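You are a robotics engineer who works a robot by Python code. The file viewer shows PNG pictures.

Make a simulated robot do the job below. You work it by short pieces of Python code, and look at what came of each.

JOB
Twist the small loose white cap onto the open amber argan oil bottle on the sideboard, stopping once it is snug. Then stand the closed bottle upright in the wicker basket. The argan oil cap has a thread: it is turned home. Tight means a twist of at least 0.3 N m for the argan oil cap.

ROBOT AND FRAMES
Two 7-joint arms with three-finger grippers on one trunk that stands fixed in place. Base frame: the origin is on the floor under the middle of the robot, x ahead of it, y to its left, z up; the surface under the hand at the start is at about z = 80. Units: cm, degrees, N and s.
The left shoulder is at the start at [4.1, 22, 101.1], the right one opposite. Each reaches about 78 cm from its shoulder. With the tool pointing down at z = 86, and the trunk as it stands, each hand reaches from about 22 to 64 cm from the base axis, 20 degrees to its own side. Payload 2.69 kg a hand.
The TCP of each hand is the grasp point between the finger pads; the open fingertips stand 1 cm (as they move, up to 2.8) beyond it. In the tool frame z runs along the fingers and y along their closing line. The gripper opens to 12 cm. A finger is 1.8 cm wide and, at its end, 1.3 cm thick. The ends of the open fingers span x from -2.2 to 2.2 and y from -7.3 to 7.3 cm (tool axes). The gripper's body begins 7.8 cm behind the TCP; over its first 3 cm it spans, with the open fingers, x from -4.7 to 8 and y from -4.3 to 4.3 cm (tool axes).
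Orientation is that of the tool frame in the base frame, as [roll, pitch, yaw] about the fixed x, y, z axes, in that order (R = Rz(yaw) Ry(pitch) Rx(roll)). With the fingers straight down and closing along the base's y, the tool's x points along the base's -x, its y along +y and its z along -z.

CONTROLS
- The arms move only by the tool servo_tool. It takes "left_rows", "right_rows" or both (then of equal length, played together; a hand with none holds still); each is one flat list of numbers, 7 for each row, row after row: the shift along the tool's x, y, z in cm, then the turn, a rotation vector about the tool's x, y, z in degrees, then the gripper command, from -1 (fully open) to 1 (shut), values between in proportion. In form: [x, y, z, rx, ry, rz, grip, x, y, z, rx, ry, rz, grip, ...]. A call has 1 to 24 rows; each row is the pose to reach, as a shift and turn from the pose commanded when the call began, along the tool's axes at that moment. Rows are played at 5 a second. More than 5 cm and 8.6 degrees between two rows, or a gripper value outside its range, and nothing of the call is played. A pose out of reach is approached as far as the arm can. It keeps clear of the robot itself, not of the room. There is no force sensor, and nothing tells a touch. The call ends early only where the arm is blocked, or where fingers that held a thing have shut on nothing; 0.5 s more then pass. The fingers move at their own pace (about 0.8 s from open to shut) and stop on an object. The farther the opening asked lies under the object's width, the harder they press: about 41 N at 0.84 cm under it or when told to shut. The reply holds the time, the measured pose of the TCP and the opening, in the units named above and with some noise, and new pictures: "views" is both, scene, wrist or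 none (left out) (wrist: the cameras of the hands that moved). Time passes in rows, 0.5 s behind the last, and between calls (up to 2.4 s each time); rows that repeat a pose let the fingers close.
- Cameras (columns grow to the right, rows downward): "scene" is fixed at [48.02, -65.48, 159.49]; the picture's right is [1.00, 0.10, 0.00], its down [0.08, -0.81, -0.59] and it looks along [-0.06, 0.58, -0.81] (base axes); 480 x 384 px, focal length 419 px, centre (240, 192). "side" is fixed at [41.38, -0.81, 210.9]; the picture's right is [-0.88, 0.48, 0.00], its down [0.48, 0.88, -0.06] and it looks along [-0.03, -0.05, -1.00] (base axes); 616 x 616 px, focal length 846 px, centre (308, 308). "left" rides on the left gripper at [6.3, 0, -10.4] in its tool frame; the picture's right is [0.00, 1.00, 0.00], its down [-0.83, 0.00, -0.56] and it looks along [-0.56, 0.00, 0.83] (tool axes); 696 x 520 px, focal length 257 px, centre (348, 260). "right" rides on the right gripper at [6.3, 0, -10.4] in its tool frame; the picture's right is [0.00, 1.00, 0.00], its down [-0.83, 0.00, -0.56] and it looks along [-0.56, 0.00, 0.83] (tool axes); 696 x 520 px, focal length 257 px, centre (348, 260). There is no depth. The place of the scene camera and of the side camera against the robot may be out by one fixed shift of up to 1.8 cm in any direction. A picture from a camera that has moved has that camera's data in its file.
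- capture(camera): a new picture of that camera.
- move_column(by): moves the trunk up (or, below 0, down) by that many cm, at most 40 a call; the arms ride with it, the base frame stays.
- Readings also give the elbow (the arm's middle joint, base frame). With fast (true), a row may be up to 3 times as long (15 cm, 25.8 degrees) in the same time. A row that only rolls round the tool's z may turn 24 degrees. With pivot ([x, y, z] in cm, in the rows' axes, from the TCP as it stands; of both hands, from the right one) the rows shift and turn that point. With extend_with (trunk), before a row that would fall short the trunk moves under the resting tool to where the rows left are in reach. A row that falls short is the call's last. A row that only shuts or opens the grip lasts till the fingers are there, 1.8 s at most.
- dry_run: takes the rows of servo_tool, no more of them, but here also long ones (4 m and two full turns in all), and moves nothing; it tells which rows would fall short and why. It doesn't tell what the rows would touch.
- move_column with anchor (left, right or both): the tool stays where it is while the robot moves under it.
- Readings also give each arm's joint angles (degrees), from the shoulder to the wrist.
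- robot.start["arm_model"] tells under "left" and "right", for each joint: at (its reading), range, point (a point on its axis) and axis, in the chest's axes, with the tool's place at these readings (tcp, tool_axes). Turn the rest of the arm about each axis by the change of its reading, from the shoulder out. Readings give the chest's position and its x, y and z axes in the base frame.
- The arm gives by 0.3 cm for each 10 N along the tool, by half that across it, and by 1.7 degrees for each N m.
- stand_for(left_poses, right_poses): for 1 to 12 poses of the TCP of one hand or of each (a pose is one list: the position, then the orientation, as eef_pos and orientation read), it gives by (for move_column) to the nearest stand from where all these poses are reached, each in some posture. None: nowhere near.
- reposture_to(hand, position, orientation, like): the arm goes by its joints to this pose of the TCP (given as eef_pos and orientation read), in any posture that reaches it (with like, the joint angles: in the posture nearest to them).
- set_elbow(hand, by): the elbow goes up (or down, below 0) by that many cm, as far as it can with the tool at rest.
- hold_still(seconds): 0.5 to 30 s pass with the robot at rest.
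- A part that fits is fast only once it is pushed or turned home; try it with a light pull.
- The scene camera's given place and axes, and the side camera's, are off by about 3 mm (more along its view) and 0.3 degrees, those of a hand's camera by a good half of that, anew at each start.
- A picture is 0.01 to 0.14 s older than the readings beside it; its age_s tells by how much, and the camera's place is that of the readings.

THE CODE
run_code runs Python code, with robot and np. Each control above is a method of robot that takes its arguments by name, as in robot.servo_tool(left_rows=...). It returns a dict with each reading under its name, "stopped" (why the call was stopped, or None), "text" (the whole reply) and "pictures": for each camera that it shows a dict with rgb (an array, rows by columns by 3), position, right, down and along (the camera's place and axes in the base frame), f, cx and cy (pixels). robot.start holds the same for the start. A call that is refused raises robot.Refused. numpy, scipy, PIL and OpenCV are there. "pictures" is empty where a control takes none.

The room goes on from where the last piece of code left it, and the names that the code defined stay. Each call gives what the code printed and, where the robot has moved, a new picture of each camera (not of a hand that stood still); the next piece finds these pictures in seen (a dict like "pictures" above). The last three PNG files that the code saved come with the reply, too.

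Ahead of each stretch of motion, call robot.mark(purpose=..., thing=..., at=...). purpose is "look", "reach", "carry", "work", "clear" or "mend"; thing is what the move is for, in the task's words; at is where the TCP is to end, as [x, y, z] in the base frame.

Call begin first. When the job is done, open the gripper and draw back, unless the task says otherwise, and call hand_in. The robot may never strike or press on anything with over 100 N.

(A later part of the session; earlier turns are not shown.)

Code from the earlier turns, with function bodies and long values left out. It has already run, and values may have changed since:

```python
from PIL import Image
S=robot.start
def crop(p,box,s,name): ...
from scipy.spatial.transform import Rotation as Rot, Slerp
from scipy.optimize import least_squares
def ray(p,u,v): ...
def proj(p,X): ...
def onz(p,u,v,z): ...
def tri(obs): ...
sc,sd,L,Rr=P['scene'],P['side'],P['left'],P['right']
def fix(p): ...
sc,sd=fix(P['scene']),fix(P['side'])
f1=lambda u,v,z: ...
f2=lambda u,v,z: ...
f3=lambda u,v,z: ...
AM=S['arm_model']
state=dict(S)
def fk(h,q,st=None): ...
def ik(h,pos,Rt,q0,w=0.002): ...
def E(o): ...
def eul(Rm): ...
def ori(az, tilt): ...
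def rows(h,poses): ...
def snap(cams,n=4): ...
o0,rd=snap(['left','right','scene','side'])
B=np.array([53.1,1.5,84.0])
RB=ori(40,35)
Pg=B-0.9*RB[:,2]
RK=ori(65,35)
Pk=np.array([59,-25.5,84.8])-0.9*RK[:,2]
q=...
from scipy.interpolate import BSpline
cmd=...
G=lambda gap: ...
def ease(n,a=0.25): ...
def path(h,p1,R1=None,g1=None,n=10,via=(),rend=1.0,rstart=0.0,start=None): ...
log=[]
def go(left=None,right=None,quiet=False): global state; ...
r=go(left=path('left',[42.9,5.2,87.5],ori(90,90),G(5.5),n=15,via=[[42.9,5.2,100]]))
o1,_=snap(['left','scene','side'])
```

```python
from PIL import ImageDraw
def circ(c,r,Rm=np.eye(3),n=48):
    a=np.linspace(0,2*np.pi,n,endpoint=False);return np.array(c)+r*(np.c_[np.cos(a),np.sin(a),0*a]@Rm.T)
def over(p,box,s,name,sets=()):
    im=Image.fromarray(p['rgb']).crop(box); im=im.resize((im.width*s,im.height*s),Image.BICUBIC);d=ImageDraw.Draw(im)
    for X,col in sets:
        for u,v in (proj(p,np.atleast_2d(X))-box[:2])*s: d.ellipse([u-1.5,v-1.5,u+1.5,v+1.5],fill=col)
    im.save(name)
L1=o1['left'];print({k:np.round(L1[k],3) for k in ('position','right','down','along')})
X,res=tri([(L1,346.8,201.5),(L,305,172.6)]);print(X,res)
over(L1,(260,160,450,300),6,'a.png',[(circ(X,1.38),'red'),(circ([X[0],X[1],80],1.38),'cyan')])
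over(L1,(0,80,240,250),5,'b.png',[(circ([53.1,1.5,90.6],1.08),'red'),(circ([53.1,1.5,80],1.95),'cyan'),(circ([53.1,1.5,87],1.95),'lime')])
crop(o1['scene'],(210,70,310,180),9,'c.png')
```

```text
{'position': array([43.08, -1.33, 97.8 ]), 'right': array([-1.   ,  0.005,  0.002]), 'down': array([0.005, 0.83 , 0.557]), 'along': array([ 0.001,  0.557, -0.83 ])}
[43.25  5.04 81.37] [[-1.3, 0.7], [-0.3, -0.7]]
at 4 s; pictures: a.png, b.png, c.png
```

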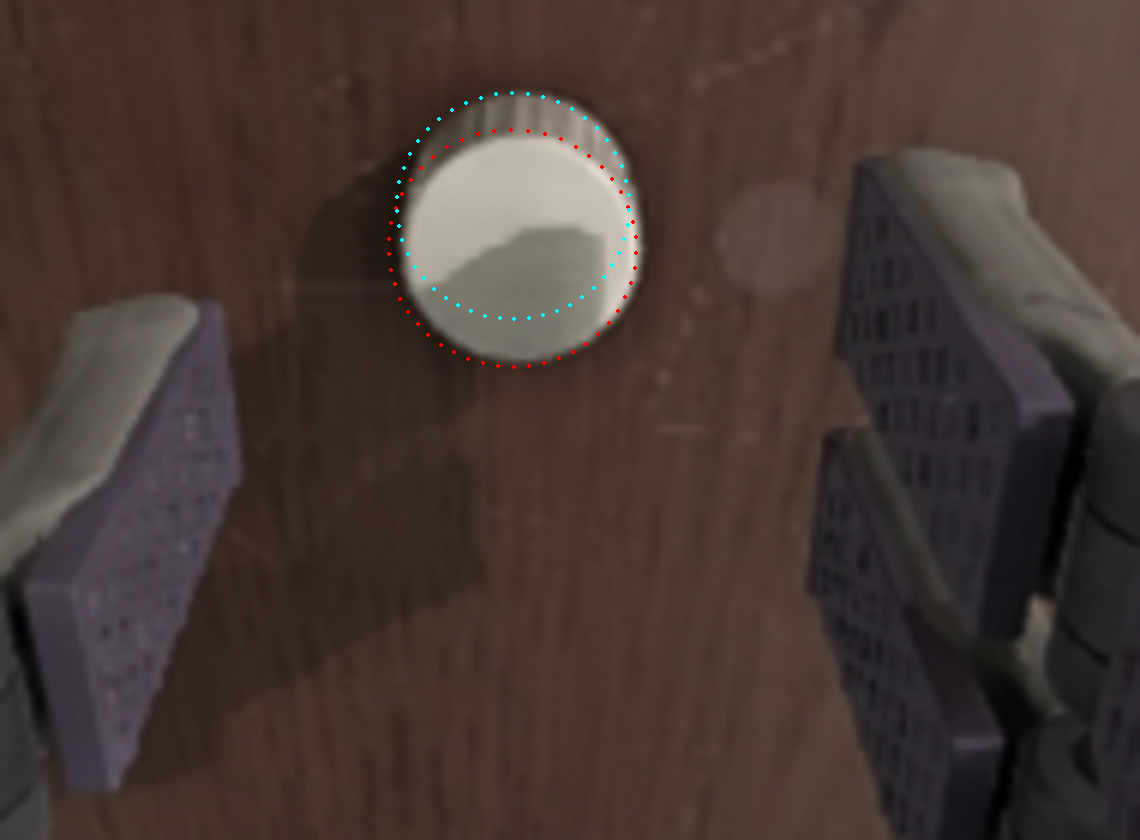

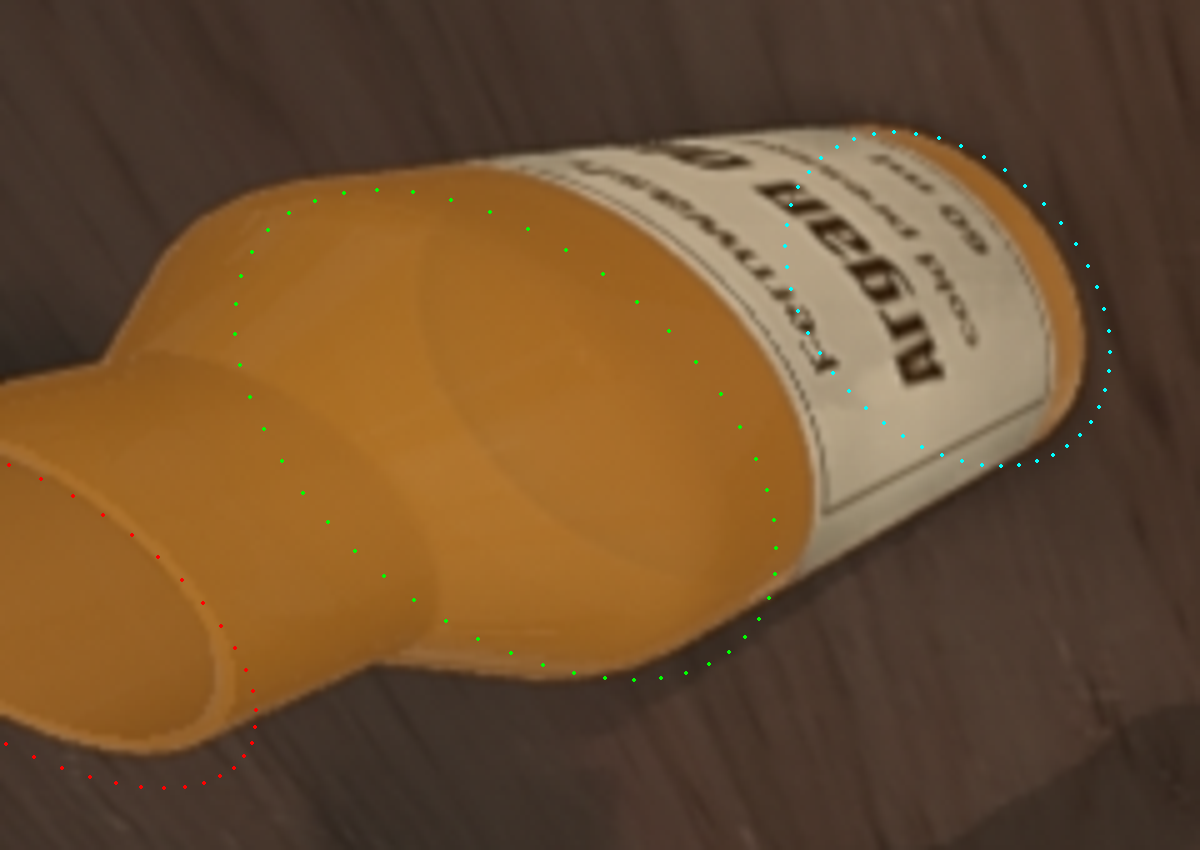

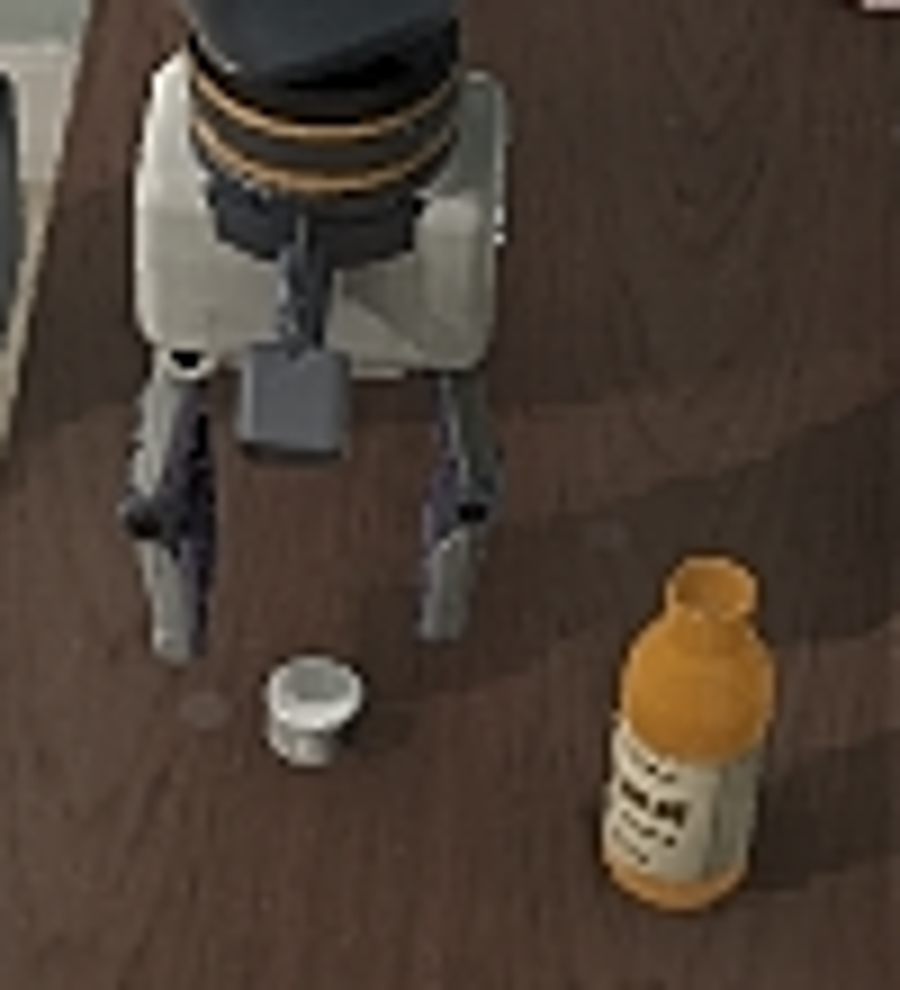

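```python
def toolcam(d=(0,0,0),rv=(0,0,0)):
    Rm=Rot.from_rotvec(rv,degrees=True).as_matrix()
    s,c=0.558,0.8298
    return dict(position=np.array([6.3,0,-10.4])+d,right=Rm@[0,1,0],down=Rm@[-c,0,-s],along=Rm@[-s,0,c],f=257.,cx=348.,cy=260.)
def ony(p,u,v,y):
    o,d=ray(p,u,v);return o+d*(y-o[1])/d[1]
tc=toolcam()
for (u,v),y in [((221,303),-2.76),((242,475),-2.76),((857,160),2.76),((836,352),2.76),((825,433),2.76),((808,590),2.76),((75,590),-2.76),((118,790),-2.76),((1022,410),2.76),((957,745),2.76)]:
    print(ony(tc,260+u/6,160+v/6,y).round(2))
for z in (81.4,81.5,81.6,81.7):
    print(z,[onz(L1,260+u/6,160+v/6,z).round(2) for u,v in [(401,250),(641,250),(521,136),(521,362)]])
print(onz(L1,260+521/6,160+93/6,80))
print(onz(L1,260+770/6,160+238/6,80),onz(L,307.6,148.2,80),onz(Rr,516.8,171.8,80),onz(sd,338.1,385.4,80),onz(sc,232.6,148.9,80))
print(fk('left',state['left_joint angles'])[0])
print(o0['left']['position'],o0['left']['right'],o0['left']['down'],L1['right'],L1['down'])
```

```text
[ 0.78 -2.76  2.59]
[-1.   -2.76  2.62]
[2.14 2.76 2.39]
[0.43 2.76 2.31]
[-0.41  2.76  2.36]
[-2.1   2.76  2.27]
[ 1.11 -2.76 -2.57]
[-0.55 -2.76 -2.5 ]
[ 2.37  2.76 -2.66]
[-0.01  2.76 -2.69]
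81.4 [array([44.49,  4.98, 81.4 ]), array([41.82,  5.  , 81.4 ]), array([43.14,  3.72, 81.4 ]), array([43.16,  6.35, 81.4 ])]
81.5 [array([44.48,  4.94, 81.5 ]), array([41.83,  4.96, 81.5 ]), array([43.14,  3.69, 81.5 ]), array([43.16,  6.3 , 81.5 ])]
81.6 [array([44.47,  4.9 , 81.6 ]), array([41.83,  4.92, 81.6 ]), array([43.14,  3.66, 81.6 ]), array([43.16,  6.25, 81.6 ])]
81.7 [array([44.46,  4.86, 81.7 ]), array([41.84,  4.88, 81.7 ]), array([43.14,  3.63, 81.7 ]), array([43.16,  6.21, 81.7 ])]
[43.1443466  3.6588672 80.       ]
[40.16581935  5.39406635 80.        ] [40.19468843  5.58256802 80.        ] [39.40538419  5.61201116 80.        ] [39.75721064  5.59734796 80.        ] [39.83974367  5.65820066 80.        ]
[42.88676011  5.10128588 87.50269621]
[ 32.78  11.47 120.56] [0.0043 1.     0.0021] [ 0.83   -0.0047  0.5579] [-1.      0.005   0.0022] [0.0054 0.8303 0.5571]
at 4 s; pictures: none, as the robot has not moved
```

```python
robot.mark(purpose='reach',thing='small white cap',at=[42.95,5.18,83.0])
ps=path('left',[42.95,5.18,83.0],None,G(4.4),n=5)
ps+=[(ps[-1][0],ps[-1][1],G(2.0))]*2
r=go(left=ps)
o2,_=snap(['left','scene','right'])
crop(o2['left'],(260,140,450,300),6,'a.png')
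crop(o2['scene'],(210,90,310,180),9,'c.png')
```

```text
left [42.93, 5.08, 83.02] dp [-0.02 -0.1   0.02] dr [ 0.1 -0.1 -0. ] gap 2.53 [151.4, 6.3, 43.2, 93.5, -43.7, -56.7, 145.2]
right [35.49, -19.91, 108.89] dp [ 0.07 -0.01 -0.03] dr [ 0.05 -0.13  0.05] gap 12.0 [169.7, 38.6, 69.1, 91.1, -45.7, -106.9, 50.9]
t 6.0 chest [2.25, 0.02, 101.8]
at 6 s; pictures: scene, left, side, a.png, c.png
```

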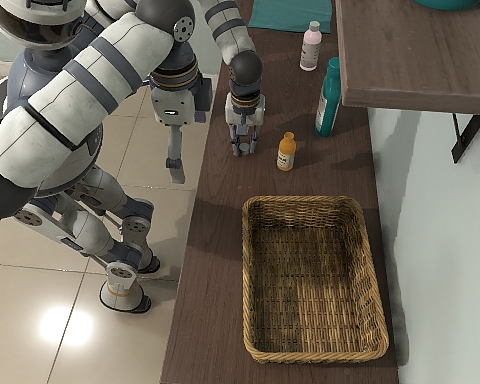

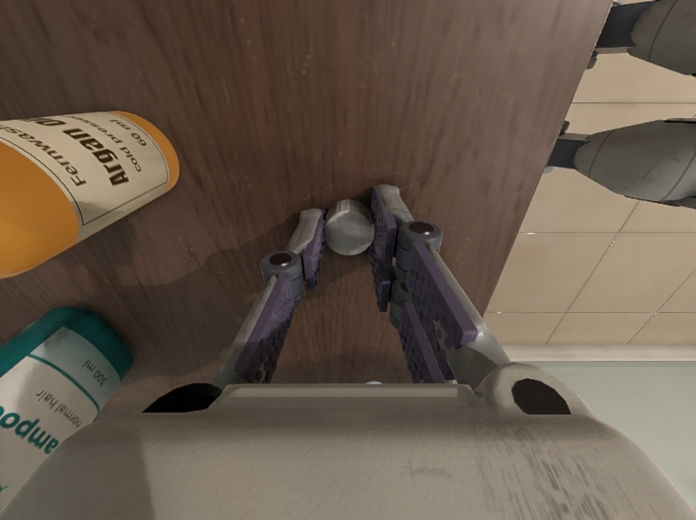

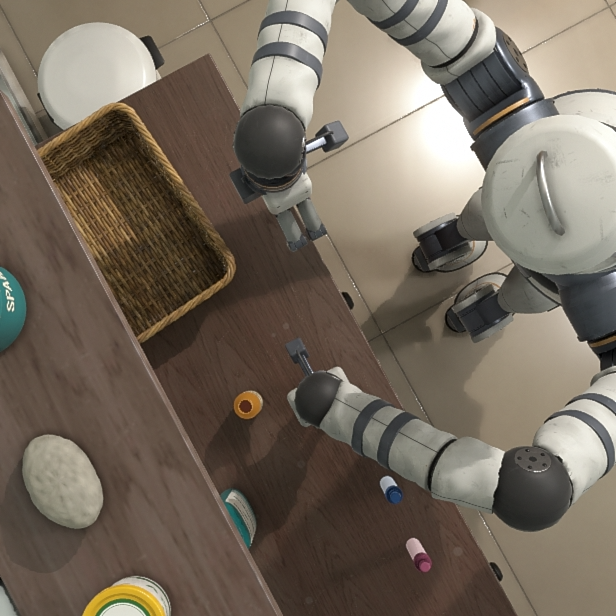

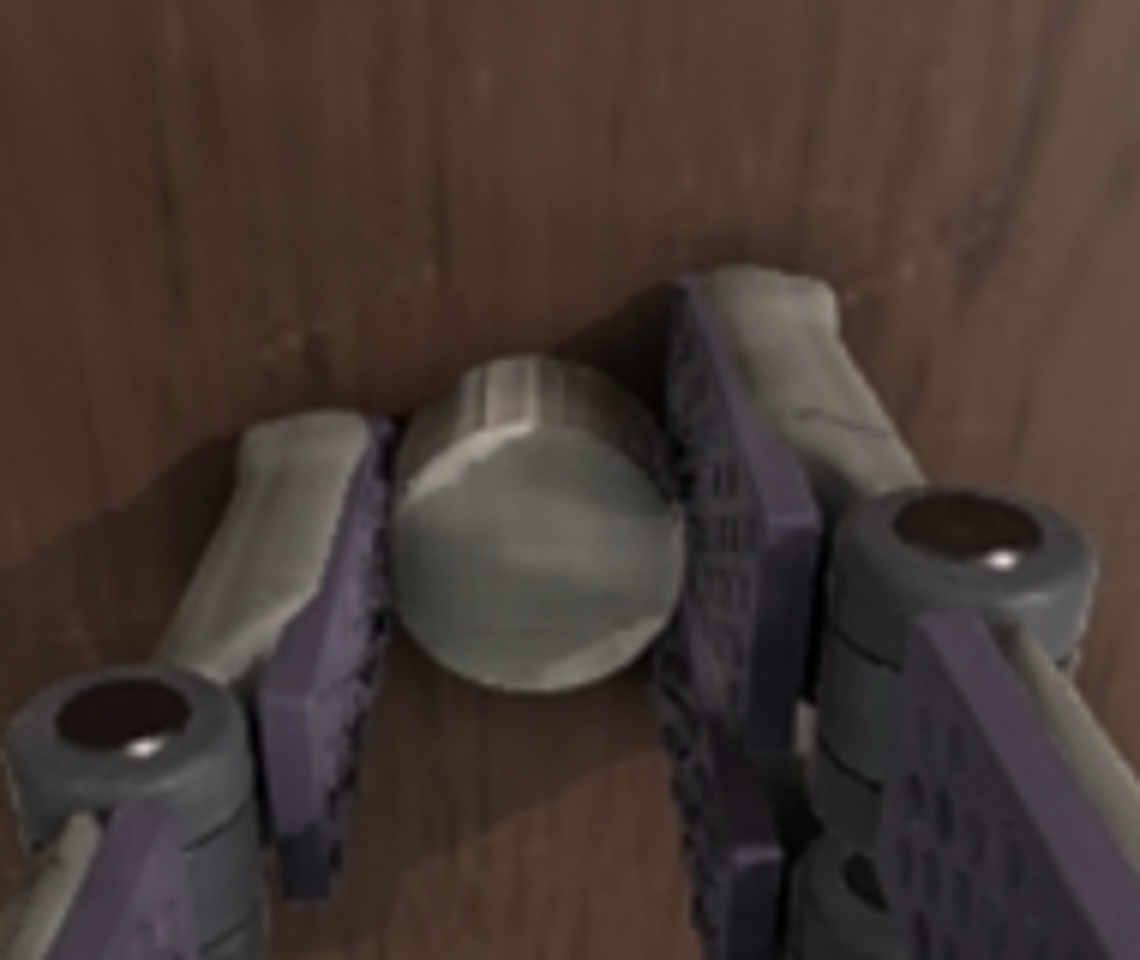

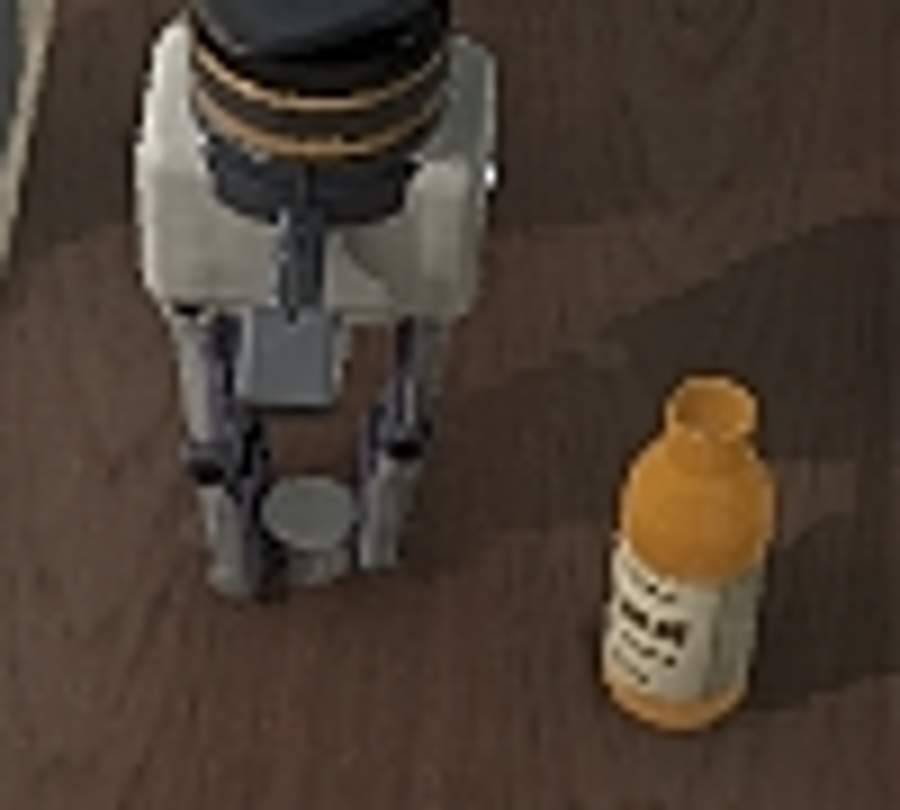

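```python
L2=o2['left']
def intool(p,pos,Rm): return (Rm.T@(np.array(p['position'])-pos)).round(2),(Rm.T@p['right']).round(4),(Rm.T@p['along']).round(4)
print(intool(L,np.array(S['left_eef_pos']),E(S['left_orientation'])))
print(intool(L1,np.array(log[0][0]['left_eef_pos']),E(log[0][0]['left_orientation'])))
print(intool(L2,np.array(log[1][0]['left_eef_pos']),E(log[1][0]['left_orientation'])))
print(intool(Rr,np.array(S['right_eef_pos']),E(S['right_orientation'])))
print(intool(o2['right'],np.array(state['right_eef_pos']),E(state['right_orientation'])))
def sil(p,u,v,c,r):
    o,d=ray(p,u,v);n=np.array([-d[1],d[0]])/np.hypot(d[0],d[1]);return abs((c-o[:2])@n)-r
def rim(p,u,v,c,z,r): return np.linalg.norm(onz(p,u,v,z)[:2]-c)-r
body=[(L1,u/5,80+v/5) for u,v in [(800,128),(480,160),(380,171),(1000,467),(800,573),(690,638)]]+[(L,250+u/7,150+v/7) for u,v in [(215,520),(165,622),(365,590),(332,690)]]
neck=[(L1,u/5,80+v/5) for u,v in [(10,380),(90,362),(240,722),(360,667)]]
mouth=[(L1,u/5,80+v/5) for u,v in [(0,438),(100,494),(190,580),(236,680),(200,741),(140,756),(60,741),(0,716)]]+[(L,250+u/7,150+v/7) for u,v in [(140,780),(250,795),(200,833),(160,818),(190,745)]]
nb=[(L1,u/5,80+v/5) for u,v in [(160,350),(300,402),(410,510),(440,590)]]
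def rs(x):
    c=x[:2];return [sil(*o,c,x[2]) for o in body]+[sil(*o,c,x[3]) for o in neck]+[rim(*o,c,x[4],x[3]) for o in mouth]+[rim(*o,c,x[5],x[3]) for o in nb]
s=least_squares(rs,[53.2,1.4,1.95,1.08,90.6,89.2]);print(s.x.round(2),np.round(s.fun,2))
for z in (1.2,1.4,1.6): print(z,[onz(tc,260+u/6,140+v/6,z)[:2].round(2) for u,v in [(390,550),(685,550),(537,423),(540,692)]])
print(onz(tc,260+535/6,140+355/6,3.0))
for (u,v),y in [((390,418),-1.27),((677,280),1.27),((665,650),1.27)]: print(onz(tc,260+u/6,140+v/6,2.7))
```

```text
(array([  6.2 ,   0.  , -10.42]), array([-0.006 ,  1.    , -0.0038]), array([-5.579e-01, -1.000e-04,  8.300e-01]))
(array([  6.38,  -0.13, -10.42]), array([-5.e-03,  1.e+00, -4.e-04]), array([-0.5556, -0.0024,  0.8314]))
(array([  6.22,  -0.15, -10.43]), array([-0.0047,  1.    , -0.0022]), array([-5.547e-01, -7.000e-04,  8.321e-01]))
(array([  6.53,   0.04, -10.58]), array([ 2.9e-03,  1.0e+00, -2.0e-04]), array([-0.5548,  0.0017,  0.832 ]))
(array([  6.52,   0.04, -10.58]), array([ 2.9e-03,  1.0e+00, -1.0e-04]), array([-0.5548,  0.0016,  0.832 ]))
[53.6   1.44  1.99  1.1  90.21 88.67] [-0.01 -0.02 -0.03  0.04 -0.04 -0.02  0.01  0.01  0.06  0.01 -0.02 -0.01
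 -0.01 -0.01 -0.01  0.01  0.01  0.01 -0.01  0.01  0.   -0.01  0.05 -0.03
 -0.    0.03 -0.01  0.   -0.01 -0.01  0.02]
1.2 [array([ 0.23, -1.16]), array([0.23, 1.33]), array([1.37, 0.07]), array([-1.2 ,  0.11])]
1.4 [array([ 0.12, -1.18]), array([0.12, 1.35]), array([1.29, 0.07]), array([-1.33,  0.11])]
1.6 [array([ 0.02, -1.2 ]), array([0.02, 1.37]), array([1.2 , 0.07]), array([-1.46,  0.11])]
[1.26279544 0.06324072 3.        ]
[ 0.78309123 -1.24842238  2.7       ]
[2.0452854  1.27987434 2.7       ]
[-1.67110006  1.36105279  2.7       ]
at 6 s; pictures: none, as the robot has not moved
```

```python
B=np.array([53.35,1.55,84.0]);Pg=B-0.9*RB[:,2]
robot.mark(purpose='carry',thing='small white cap',at=[53.4,1.6,96.5])
pl=path('left',[53.4,1.6,96.5],ori(122,90),None,n=15,via=[[42.95,5.18,97],[46,4.5,98.5]],rstart=0.1)
pr=path('right',Pg-6.5*RB[:,2],RB,G(7.5),n=15,via=[Pg-16*RB[:,2]],rend=0.85)
print(robot.dry_run(left_rows=rows('left',pl),right_rows=rows('right',pr))['text'])
r=go(left=pl,right=pr)
o3,_=snap(['left','right','scene','side'])
```

```text
every row is in reach
left [53.23, 1.57, 96.52] dp [-0.17 -0.03  0.02] dr [-0.2  -0.24 -0.3 ] gap 2.53 [141.1, -13.6, 41.6, 25.2, -29.7, -96.7, 151.1]
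right [48.57, -2.3, 88.27] dp [-0.14  0.05  0.03] dr [ 0.15 -0.   -0.24] gap 7.42 [126.3, 41.8, 73.2, 123.0, -134.7, -42.3, 66.6]
t 9.4 chest [2.29, -0.02, 101.66]
at 9 s; pictures: scene, right, left, side
```

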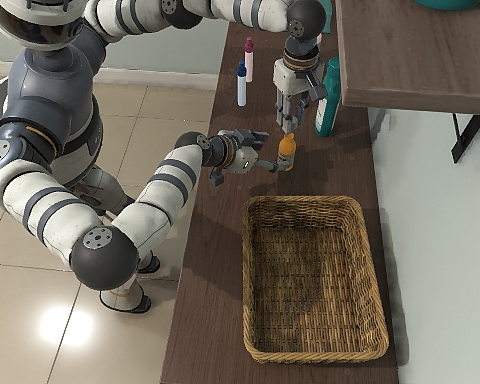

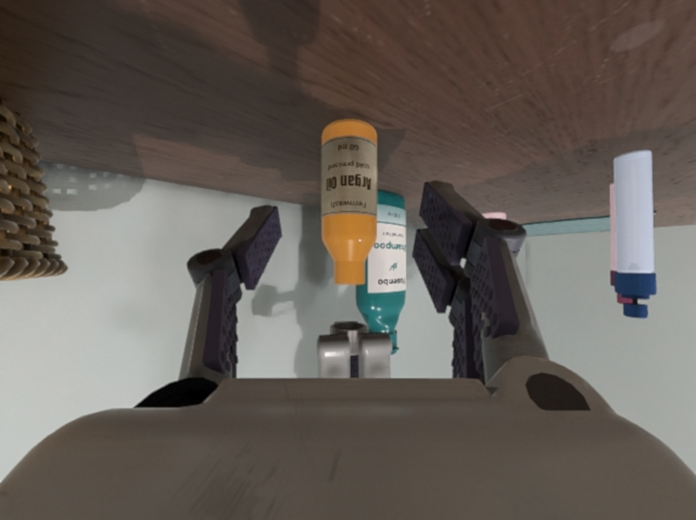

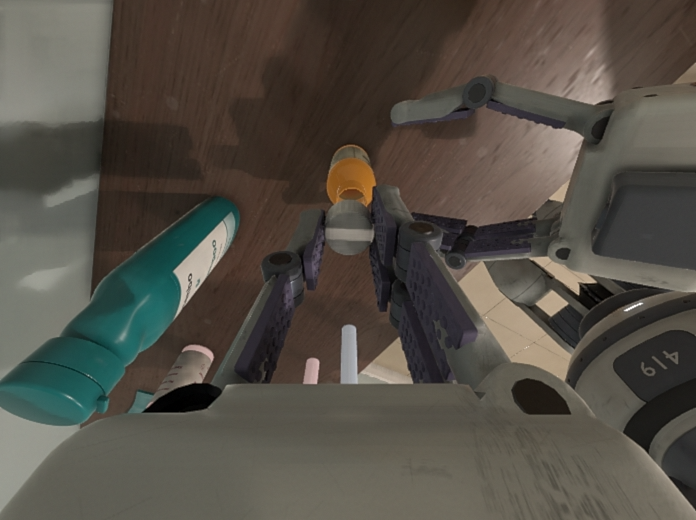

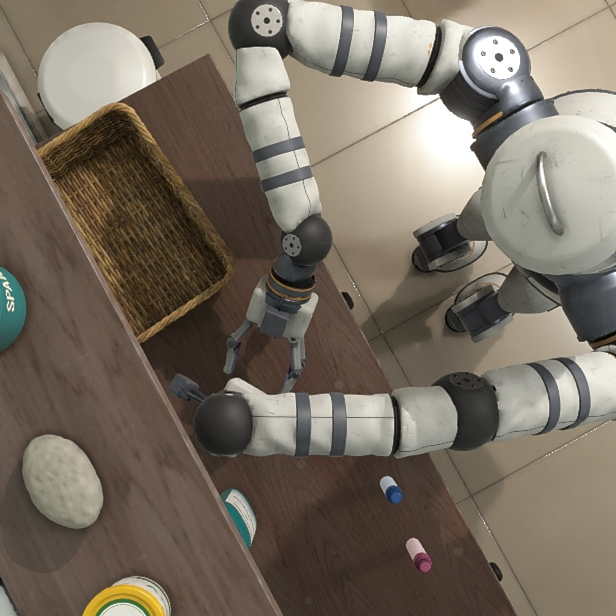

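```python
L3,R3=o3['left'],o3['right']
c=np.array([53.4,1.5])
bs=lambda c,z0=80:[(circ([*c,z0+10.4],1.1),'red'),(circ([*c,z0],1.98),'cyan'),(circ([*c,z0+7.3],1.98),'lime')]
over(R3,(260,105,440,385),4,'a.png',bs(c))
over(L3,(300,135,400,265),8,'b.png',bs(c))
crop(R3,(305,260,405,360),10,'c.png')
print(intool(L3,np.array(state['left_eef_pos']),E(state['left_orientation'])))
print(intool(R3,np.array(state['right_eef_pos']),E(state['right_orientation'])))
print(R3['position'],L3['position'])
print(state['text'])
```

```text
(array([  6.36,  -0.14, -10.3 ]), array([-6.4e-03,  1.0e+00, -4.0e-04]), array([-0.5548, -0.0032,  0.832 ]))
(array([  6.29,  -0.28, -10.4 ]), array([ 0.0044,  1.    , -0.0044]), array([-0.555 ,  0.0059,  0.8319]))
[ 39.43 -10.27  89.06] [ 56.65  -3.73 106.85]
time: 9.4
left_eef_pos: [53.23, 1.57, 96.52]
left_orientation: [-179.9, -0.3, -58.3]
left_finger_gap: 2.53
left_joint angles: [141.1, -13.6, 41.6, 25.2, -29.7, -96.7, 151.1]
left_elbow: [29.28, 13.47, 112.84]
right_eef_pos: [48.57, -2.3, 88.27]
right_orientation: [179.8, 55.1, -140.4]
right_finger_gap: 7.42
right_joint angles: [126.3, 41.8, 73.2, 123.0, -134.7, -42.3, 66.6]
right_elbow: [27.17, -39.36, 106.08]
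left joints allow a turn about the tool's z of: [320.0, -20.0]
right joints allow a turn about the tool's z of: [150.0, -290.0]
trunk travel left (down, up): [-37.8, 6.0]
chest position: [2.29, -0.02, 101.66]
chest axes: [[0.9287, 0.0, -0.3708], [0.0, 1.0, 0.0], [0.3708, 0.0, 0.9287]]
at 9 s; pictures: a.png, b.png, c.png
```

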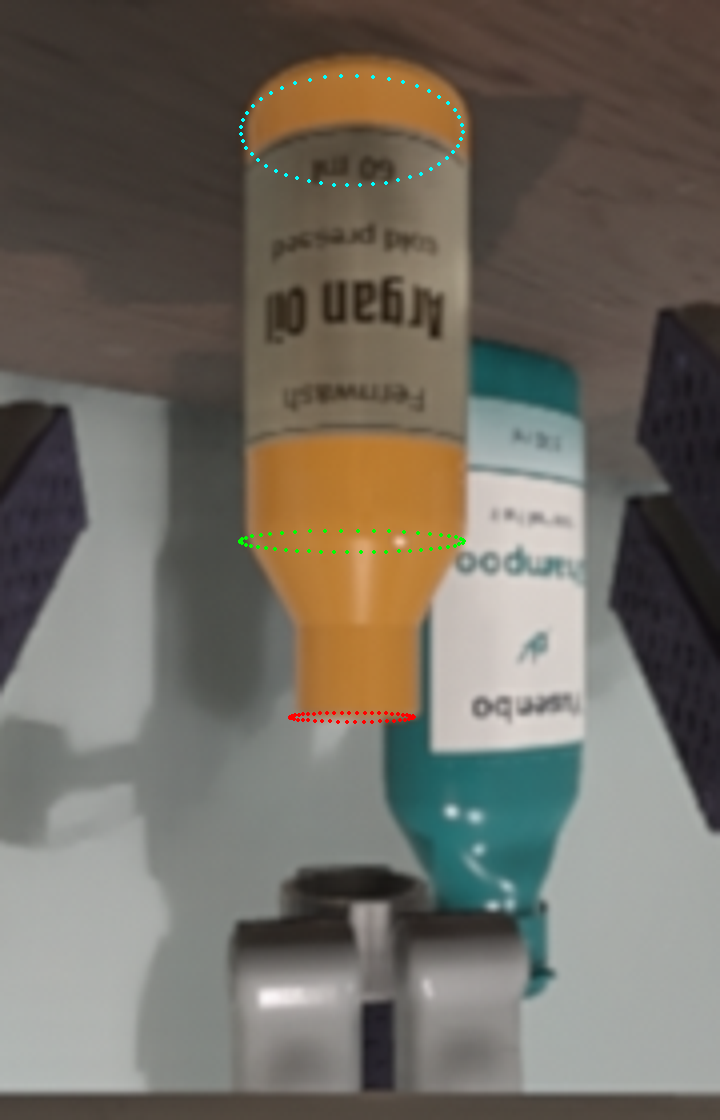

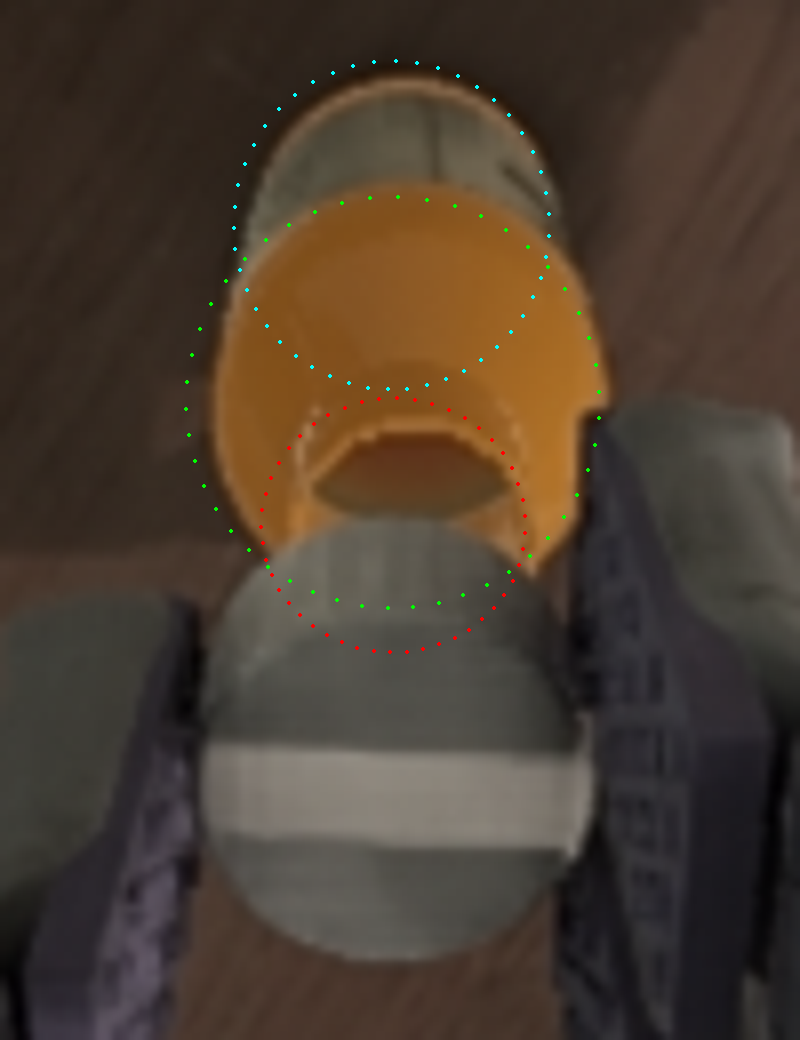

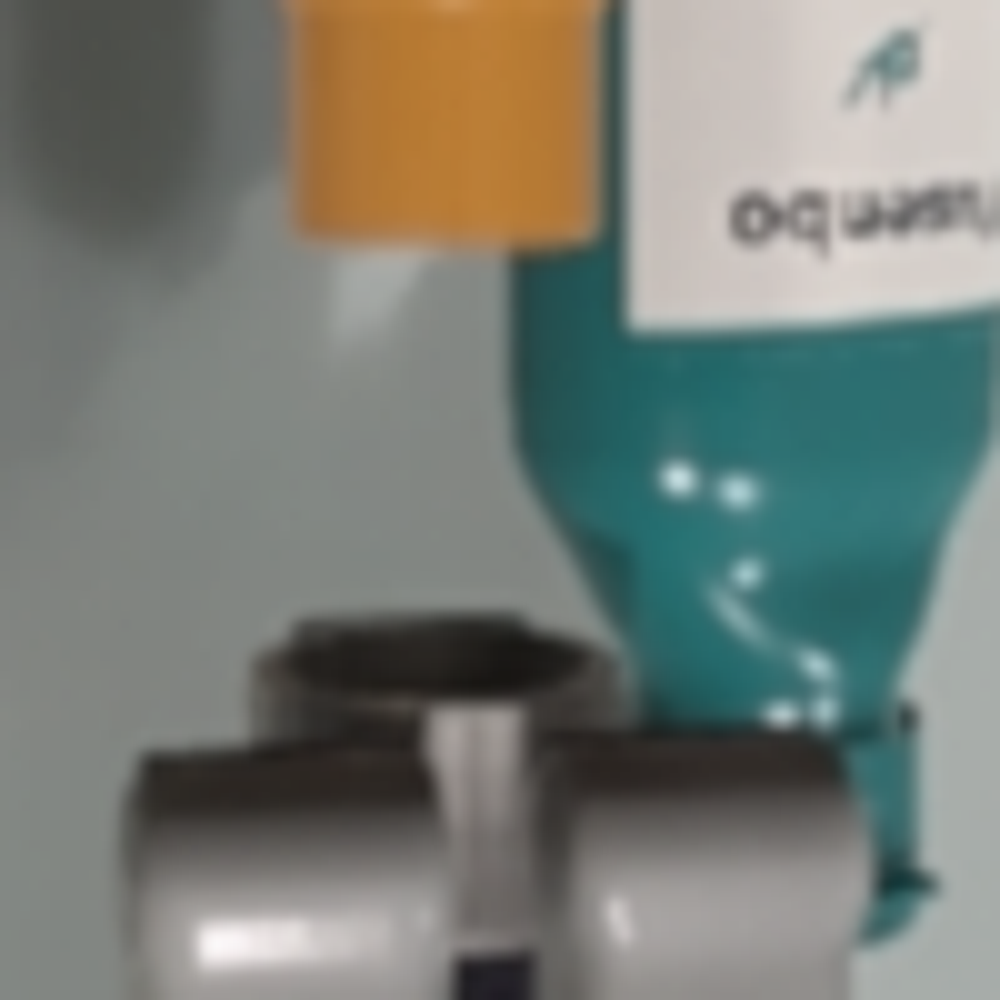

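```python
B=np.array([53.3,1.57,84.0]);Pg=B-0.9*RB[:,2]
robot.mark(purpose='reach',thing='amber argan oil bottle',at=Pg.round(2).tolist())
ps=path('right',Pg,RB,G(6.0),n=6)
ps+=[(Pg,RB,G(4.6)),(Pg,RB,G(2.9)),(Pg,RB,G(2.9))]
r=go(right=ps)
o4,_=snap(['left','right','scene','side'])
crop(o4['right'],(270,130,430,385),4,'a.png')
crop(o4['left'],(300,135,400,265),8,'b.png')
```

```text
left [53.22, 1.58, 96.5] dp [-0.18 -0.02  0.  ] dr [-0.2  -0.24 -0.3 ] gap 2.53 [141.1, -13.5, 41.6, 25.3, -29.7, -96.6, 151.1]
right [52.83, 1.2, 84.73] dp [0.09 0.1  0.21] dr [ 0.11 -0.04 -0.02] gap 3.74 [119.9, 32.0, 72.8, 109.7, -138.8, -38.5, 67.0]
t 12.5 chest [2.29, -0.02, 101.66]
at 13 s; pictures: scene, right, side, a.png, b.png
```

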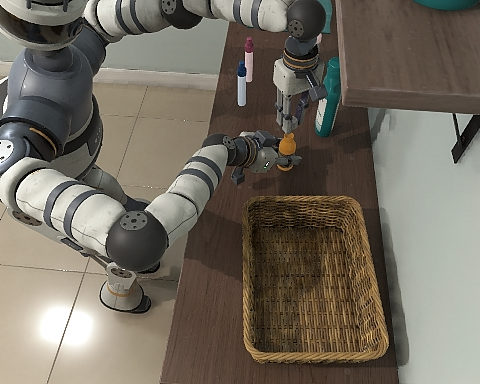

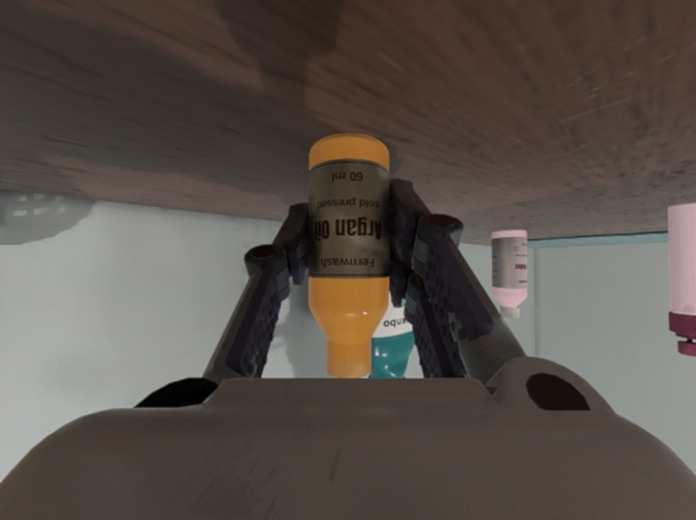

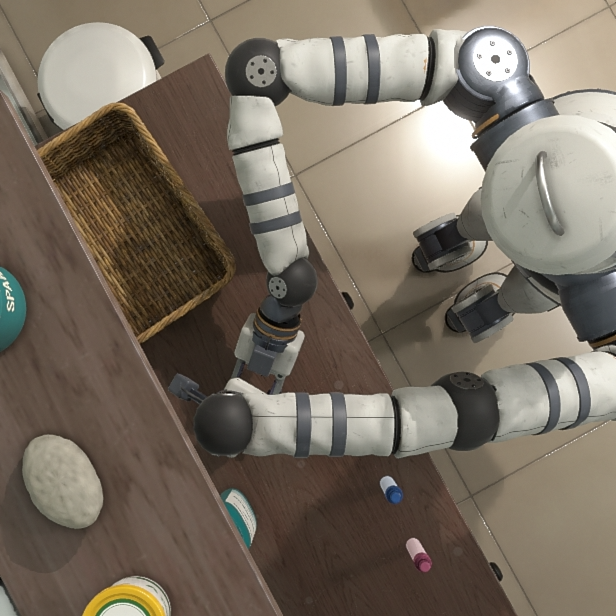

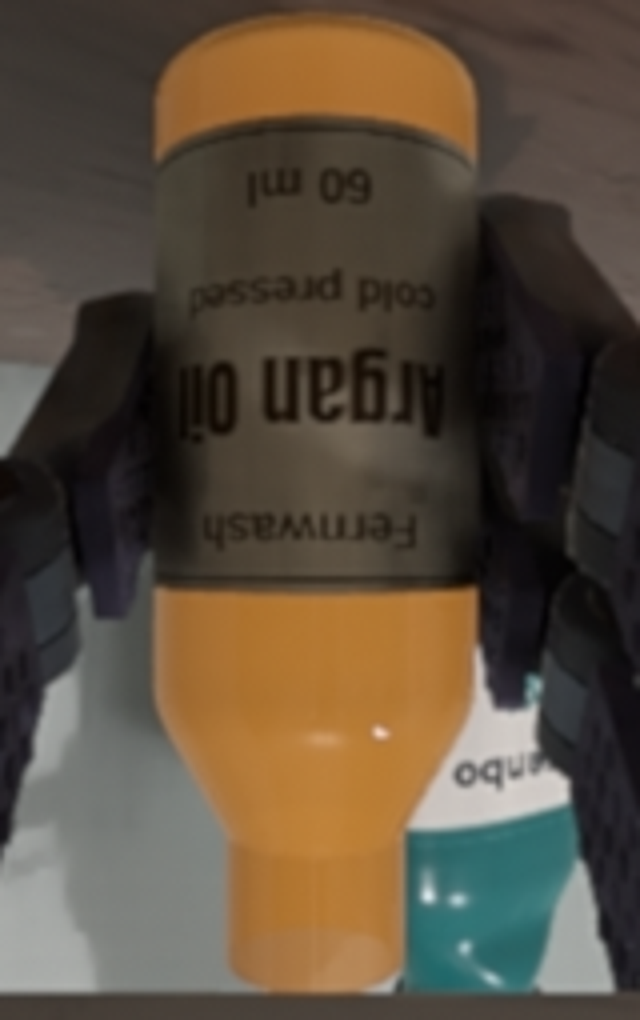

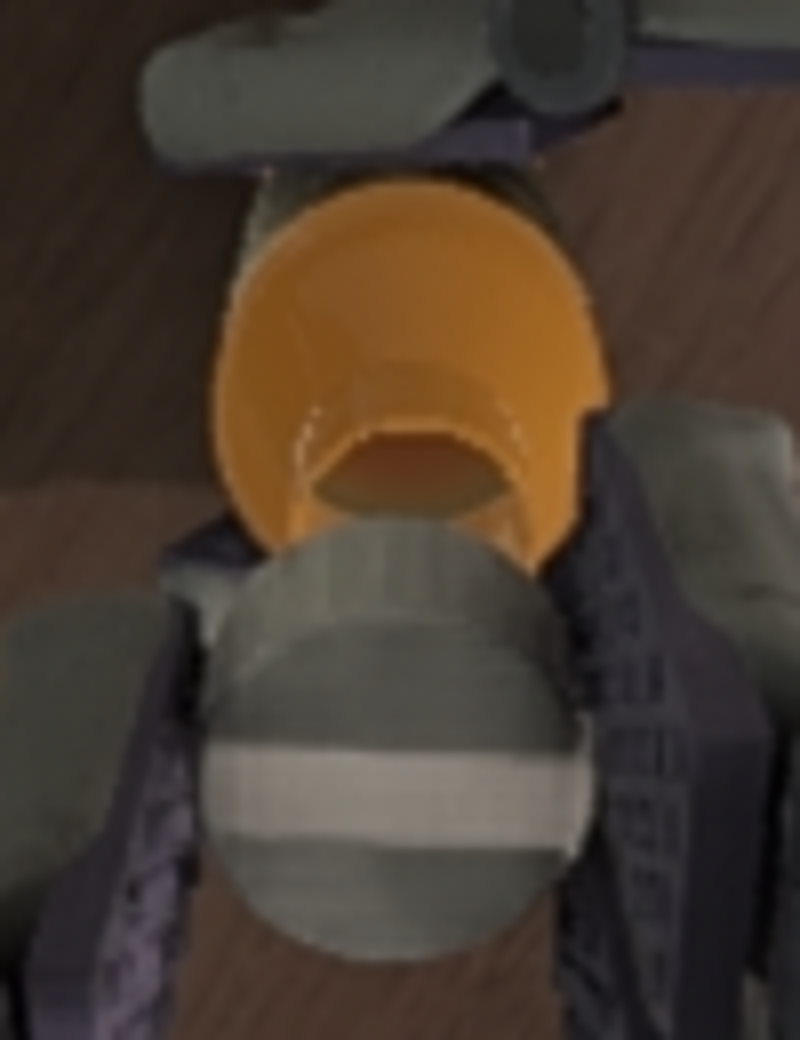

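```python
robot.mark(purpose='carry',thing='small white cap',at=[53.24,1.57,93.8])
r=go(left=path('left',[53.24,1.57,93.8],n=4))
o5,_=snap(['left','right','scene'])
crop(o5['right'],(300,320,400,385),10,'a.png')
crop(o5['left'],(300,155,400,275),8,'b.png')
crop(o5['scene'],(250,100,320,180),12,'c.png')
```

```text
left [53.27, 1.55, 93.83] dp [ 0.03 -0.02  0.03] dr [-0.17 -0.11  0.2 ] gap 2.53 [141.9, -11.4, 40.9, 34.0, -29.4, -90.2, 153.7]
right [52.83, 1.2, 84.73] dp [0.09 0.1  0.21] dr [ 0.11 -0.04 -0.02] gap 3.74 [119.9, 32.0, 72.8, 109.7, -138.8, -38.5, 67.0]
t 13.6 chest [2.29, -0.02, 101.66]
at 14 s; pictures: scene, left, side, a.png, b.png, c.png
```

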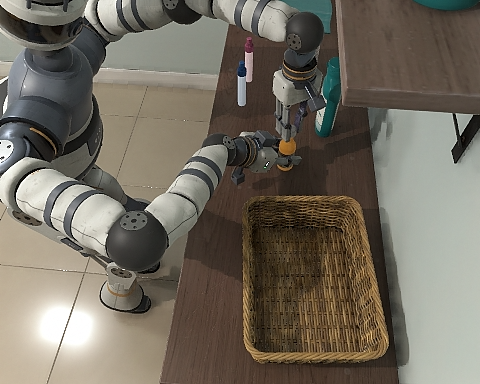

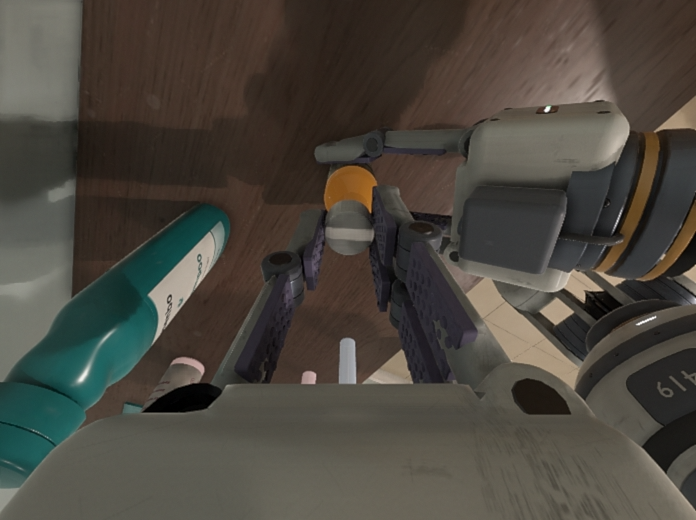

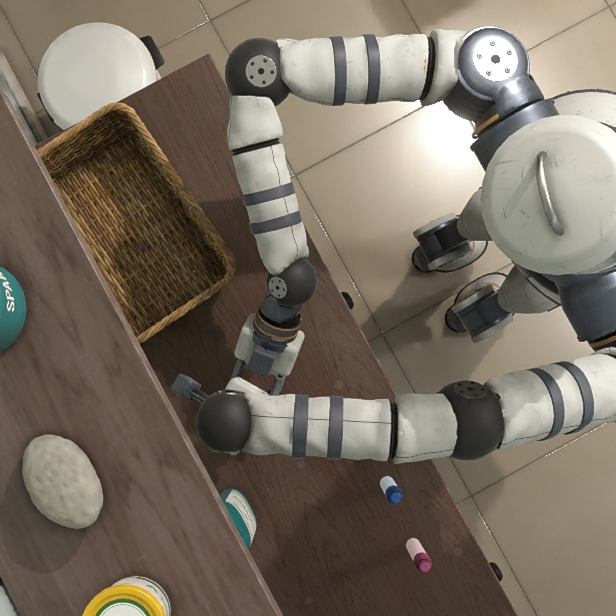

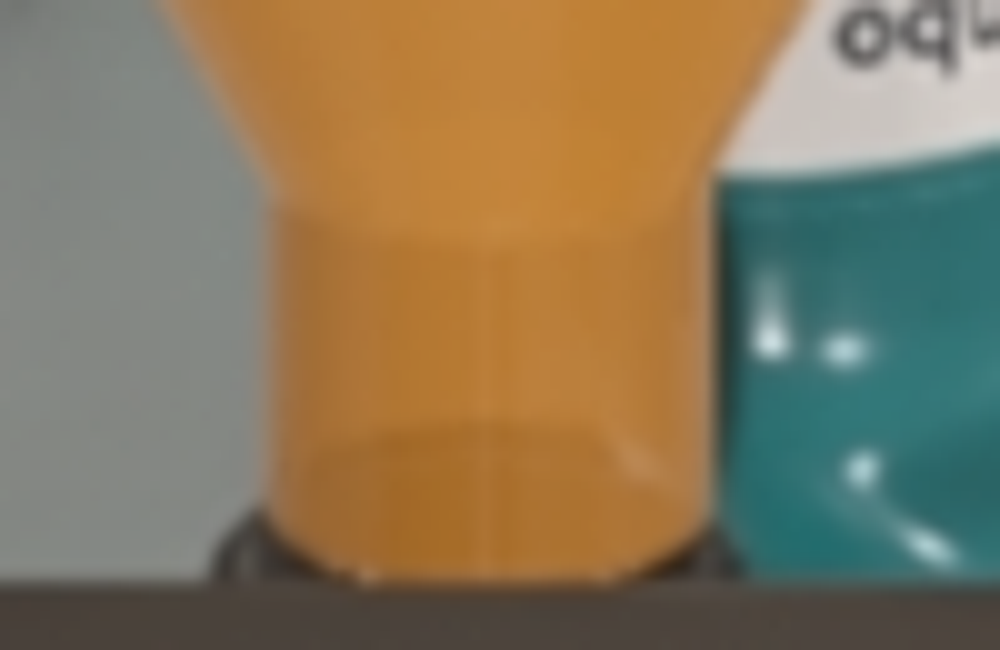

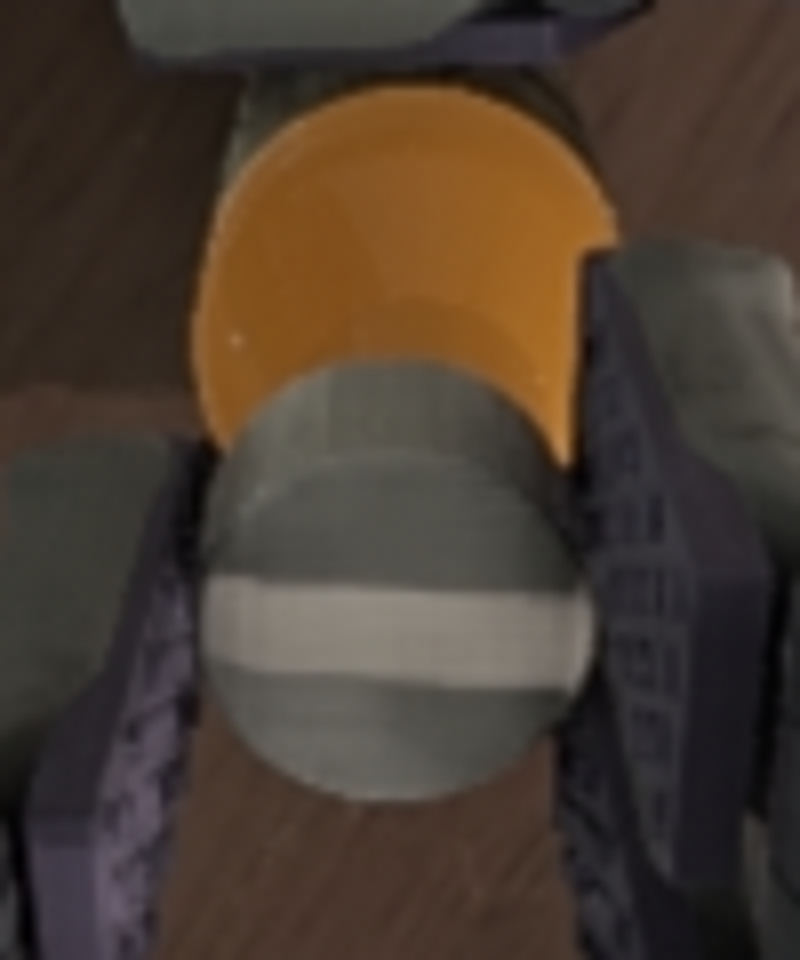

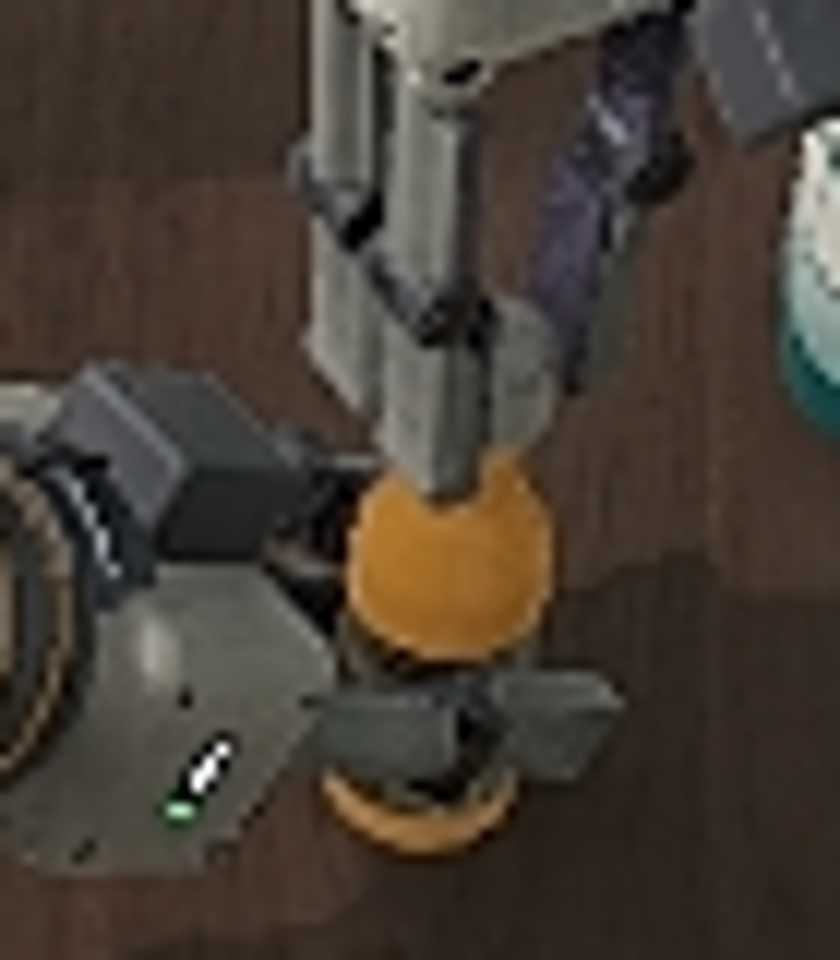

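```python
robot.mark(purpose='carry',thing='small white cap',at=[53.06,1.5,92.6])
Rl,gl=cmd['left'][1],cmd['left'][2]
r=go(left=[([53.08,1.51,93.72],Rl,gl),([53.06,1.5,93.55],Rl,gl),([53.06,1.5,93.2],Rl,gl),([53.06,1.5,92.85],Rl,gl),([53.06,1.5,92.6],Rl,gl)])
def look():
    o,_=snap(['left','right','scene'])
    crop(o['right'],(290,300,410,385),9,'a.png')
    crop(o['left'],(300,155,400,275),8,'b.png')
    crop(o['scene'],(250,100,320,180),12,'c.png')
    return o
o6=look()
```

```text
left [53.06, 1.53, 92.63] dp [0.   0.03 0.03] dr [-0.12 -0.19  0.2 ] gap 2.53 [142.4, -10.5, 40.5, 38.3, -29.3, -87.0, 154.9]
right [52.84, 1.19, 84.73] dp [0.1  0.09 0.21] dr [-0.06  0.08  0.  ] gap 3.74 [119.9, 32.0, 72.7, 109.7, -138.7, -38.5, 66.9]
t 14.9 chest [2.29, -0.02, 101.66]
at 15 s; pictures: scene, left, side, a.png, b.png, c.png
```

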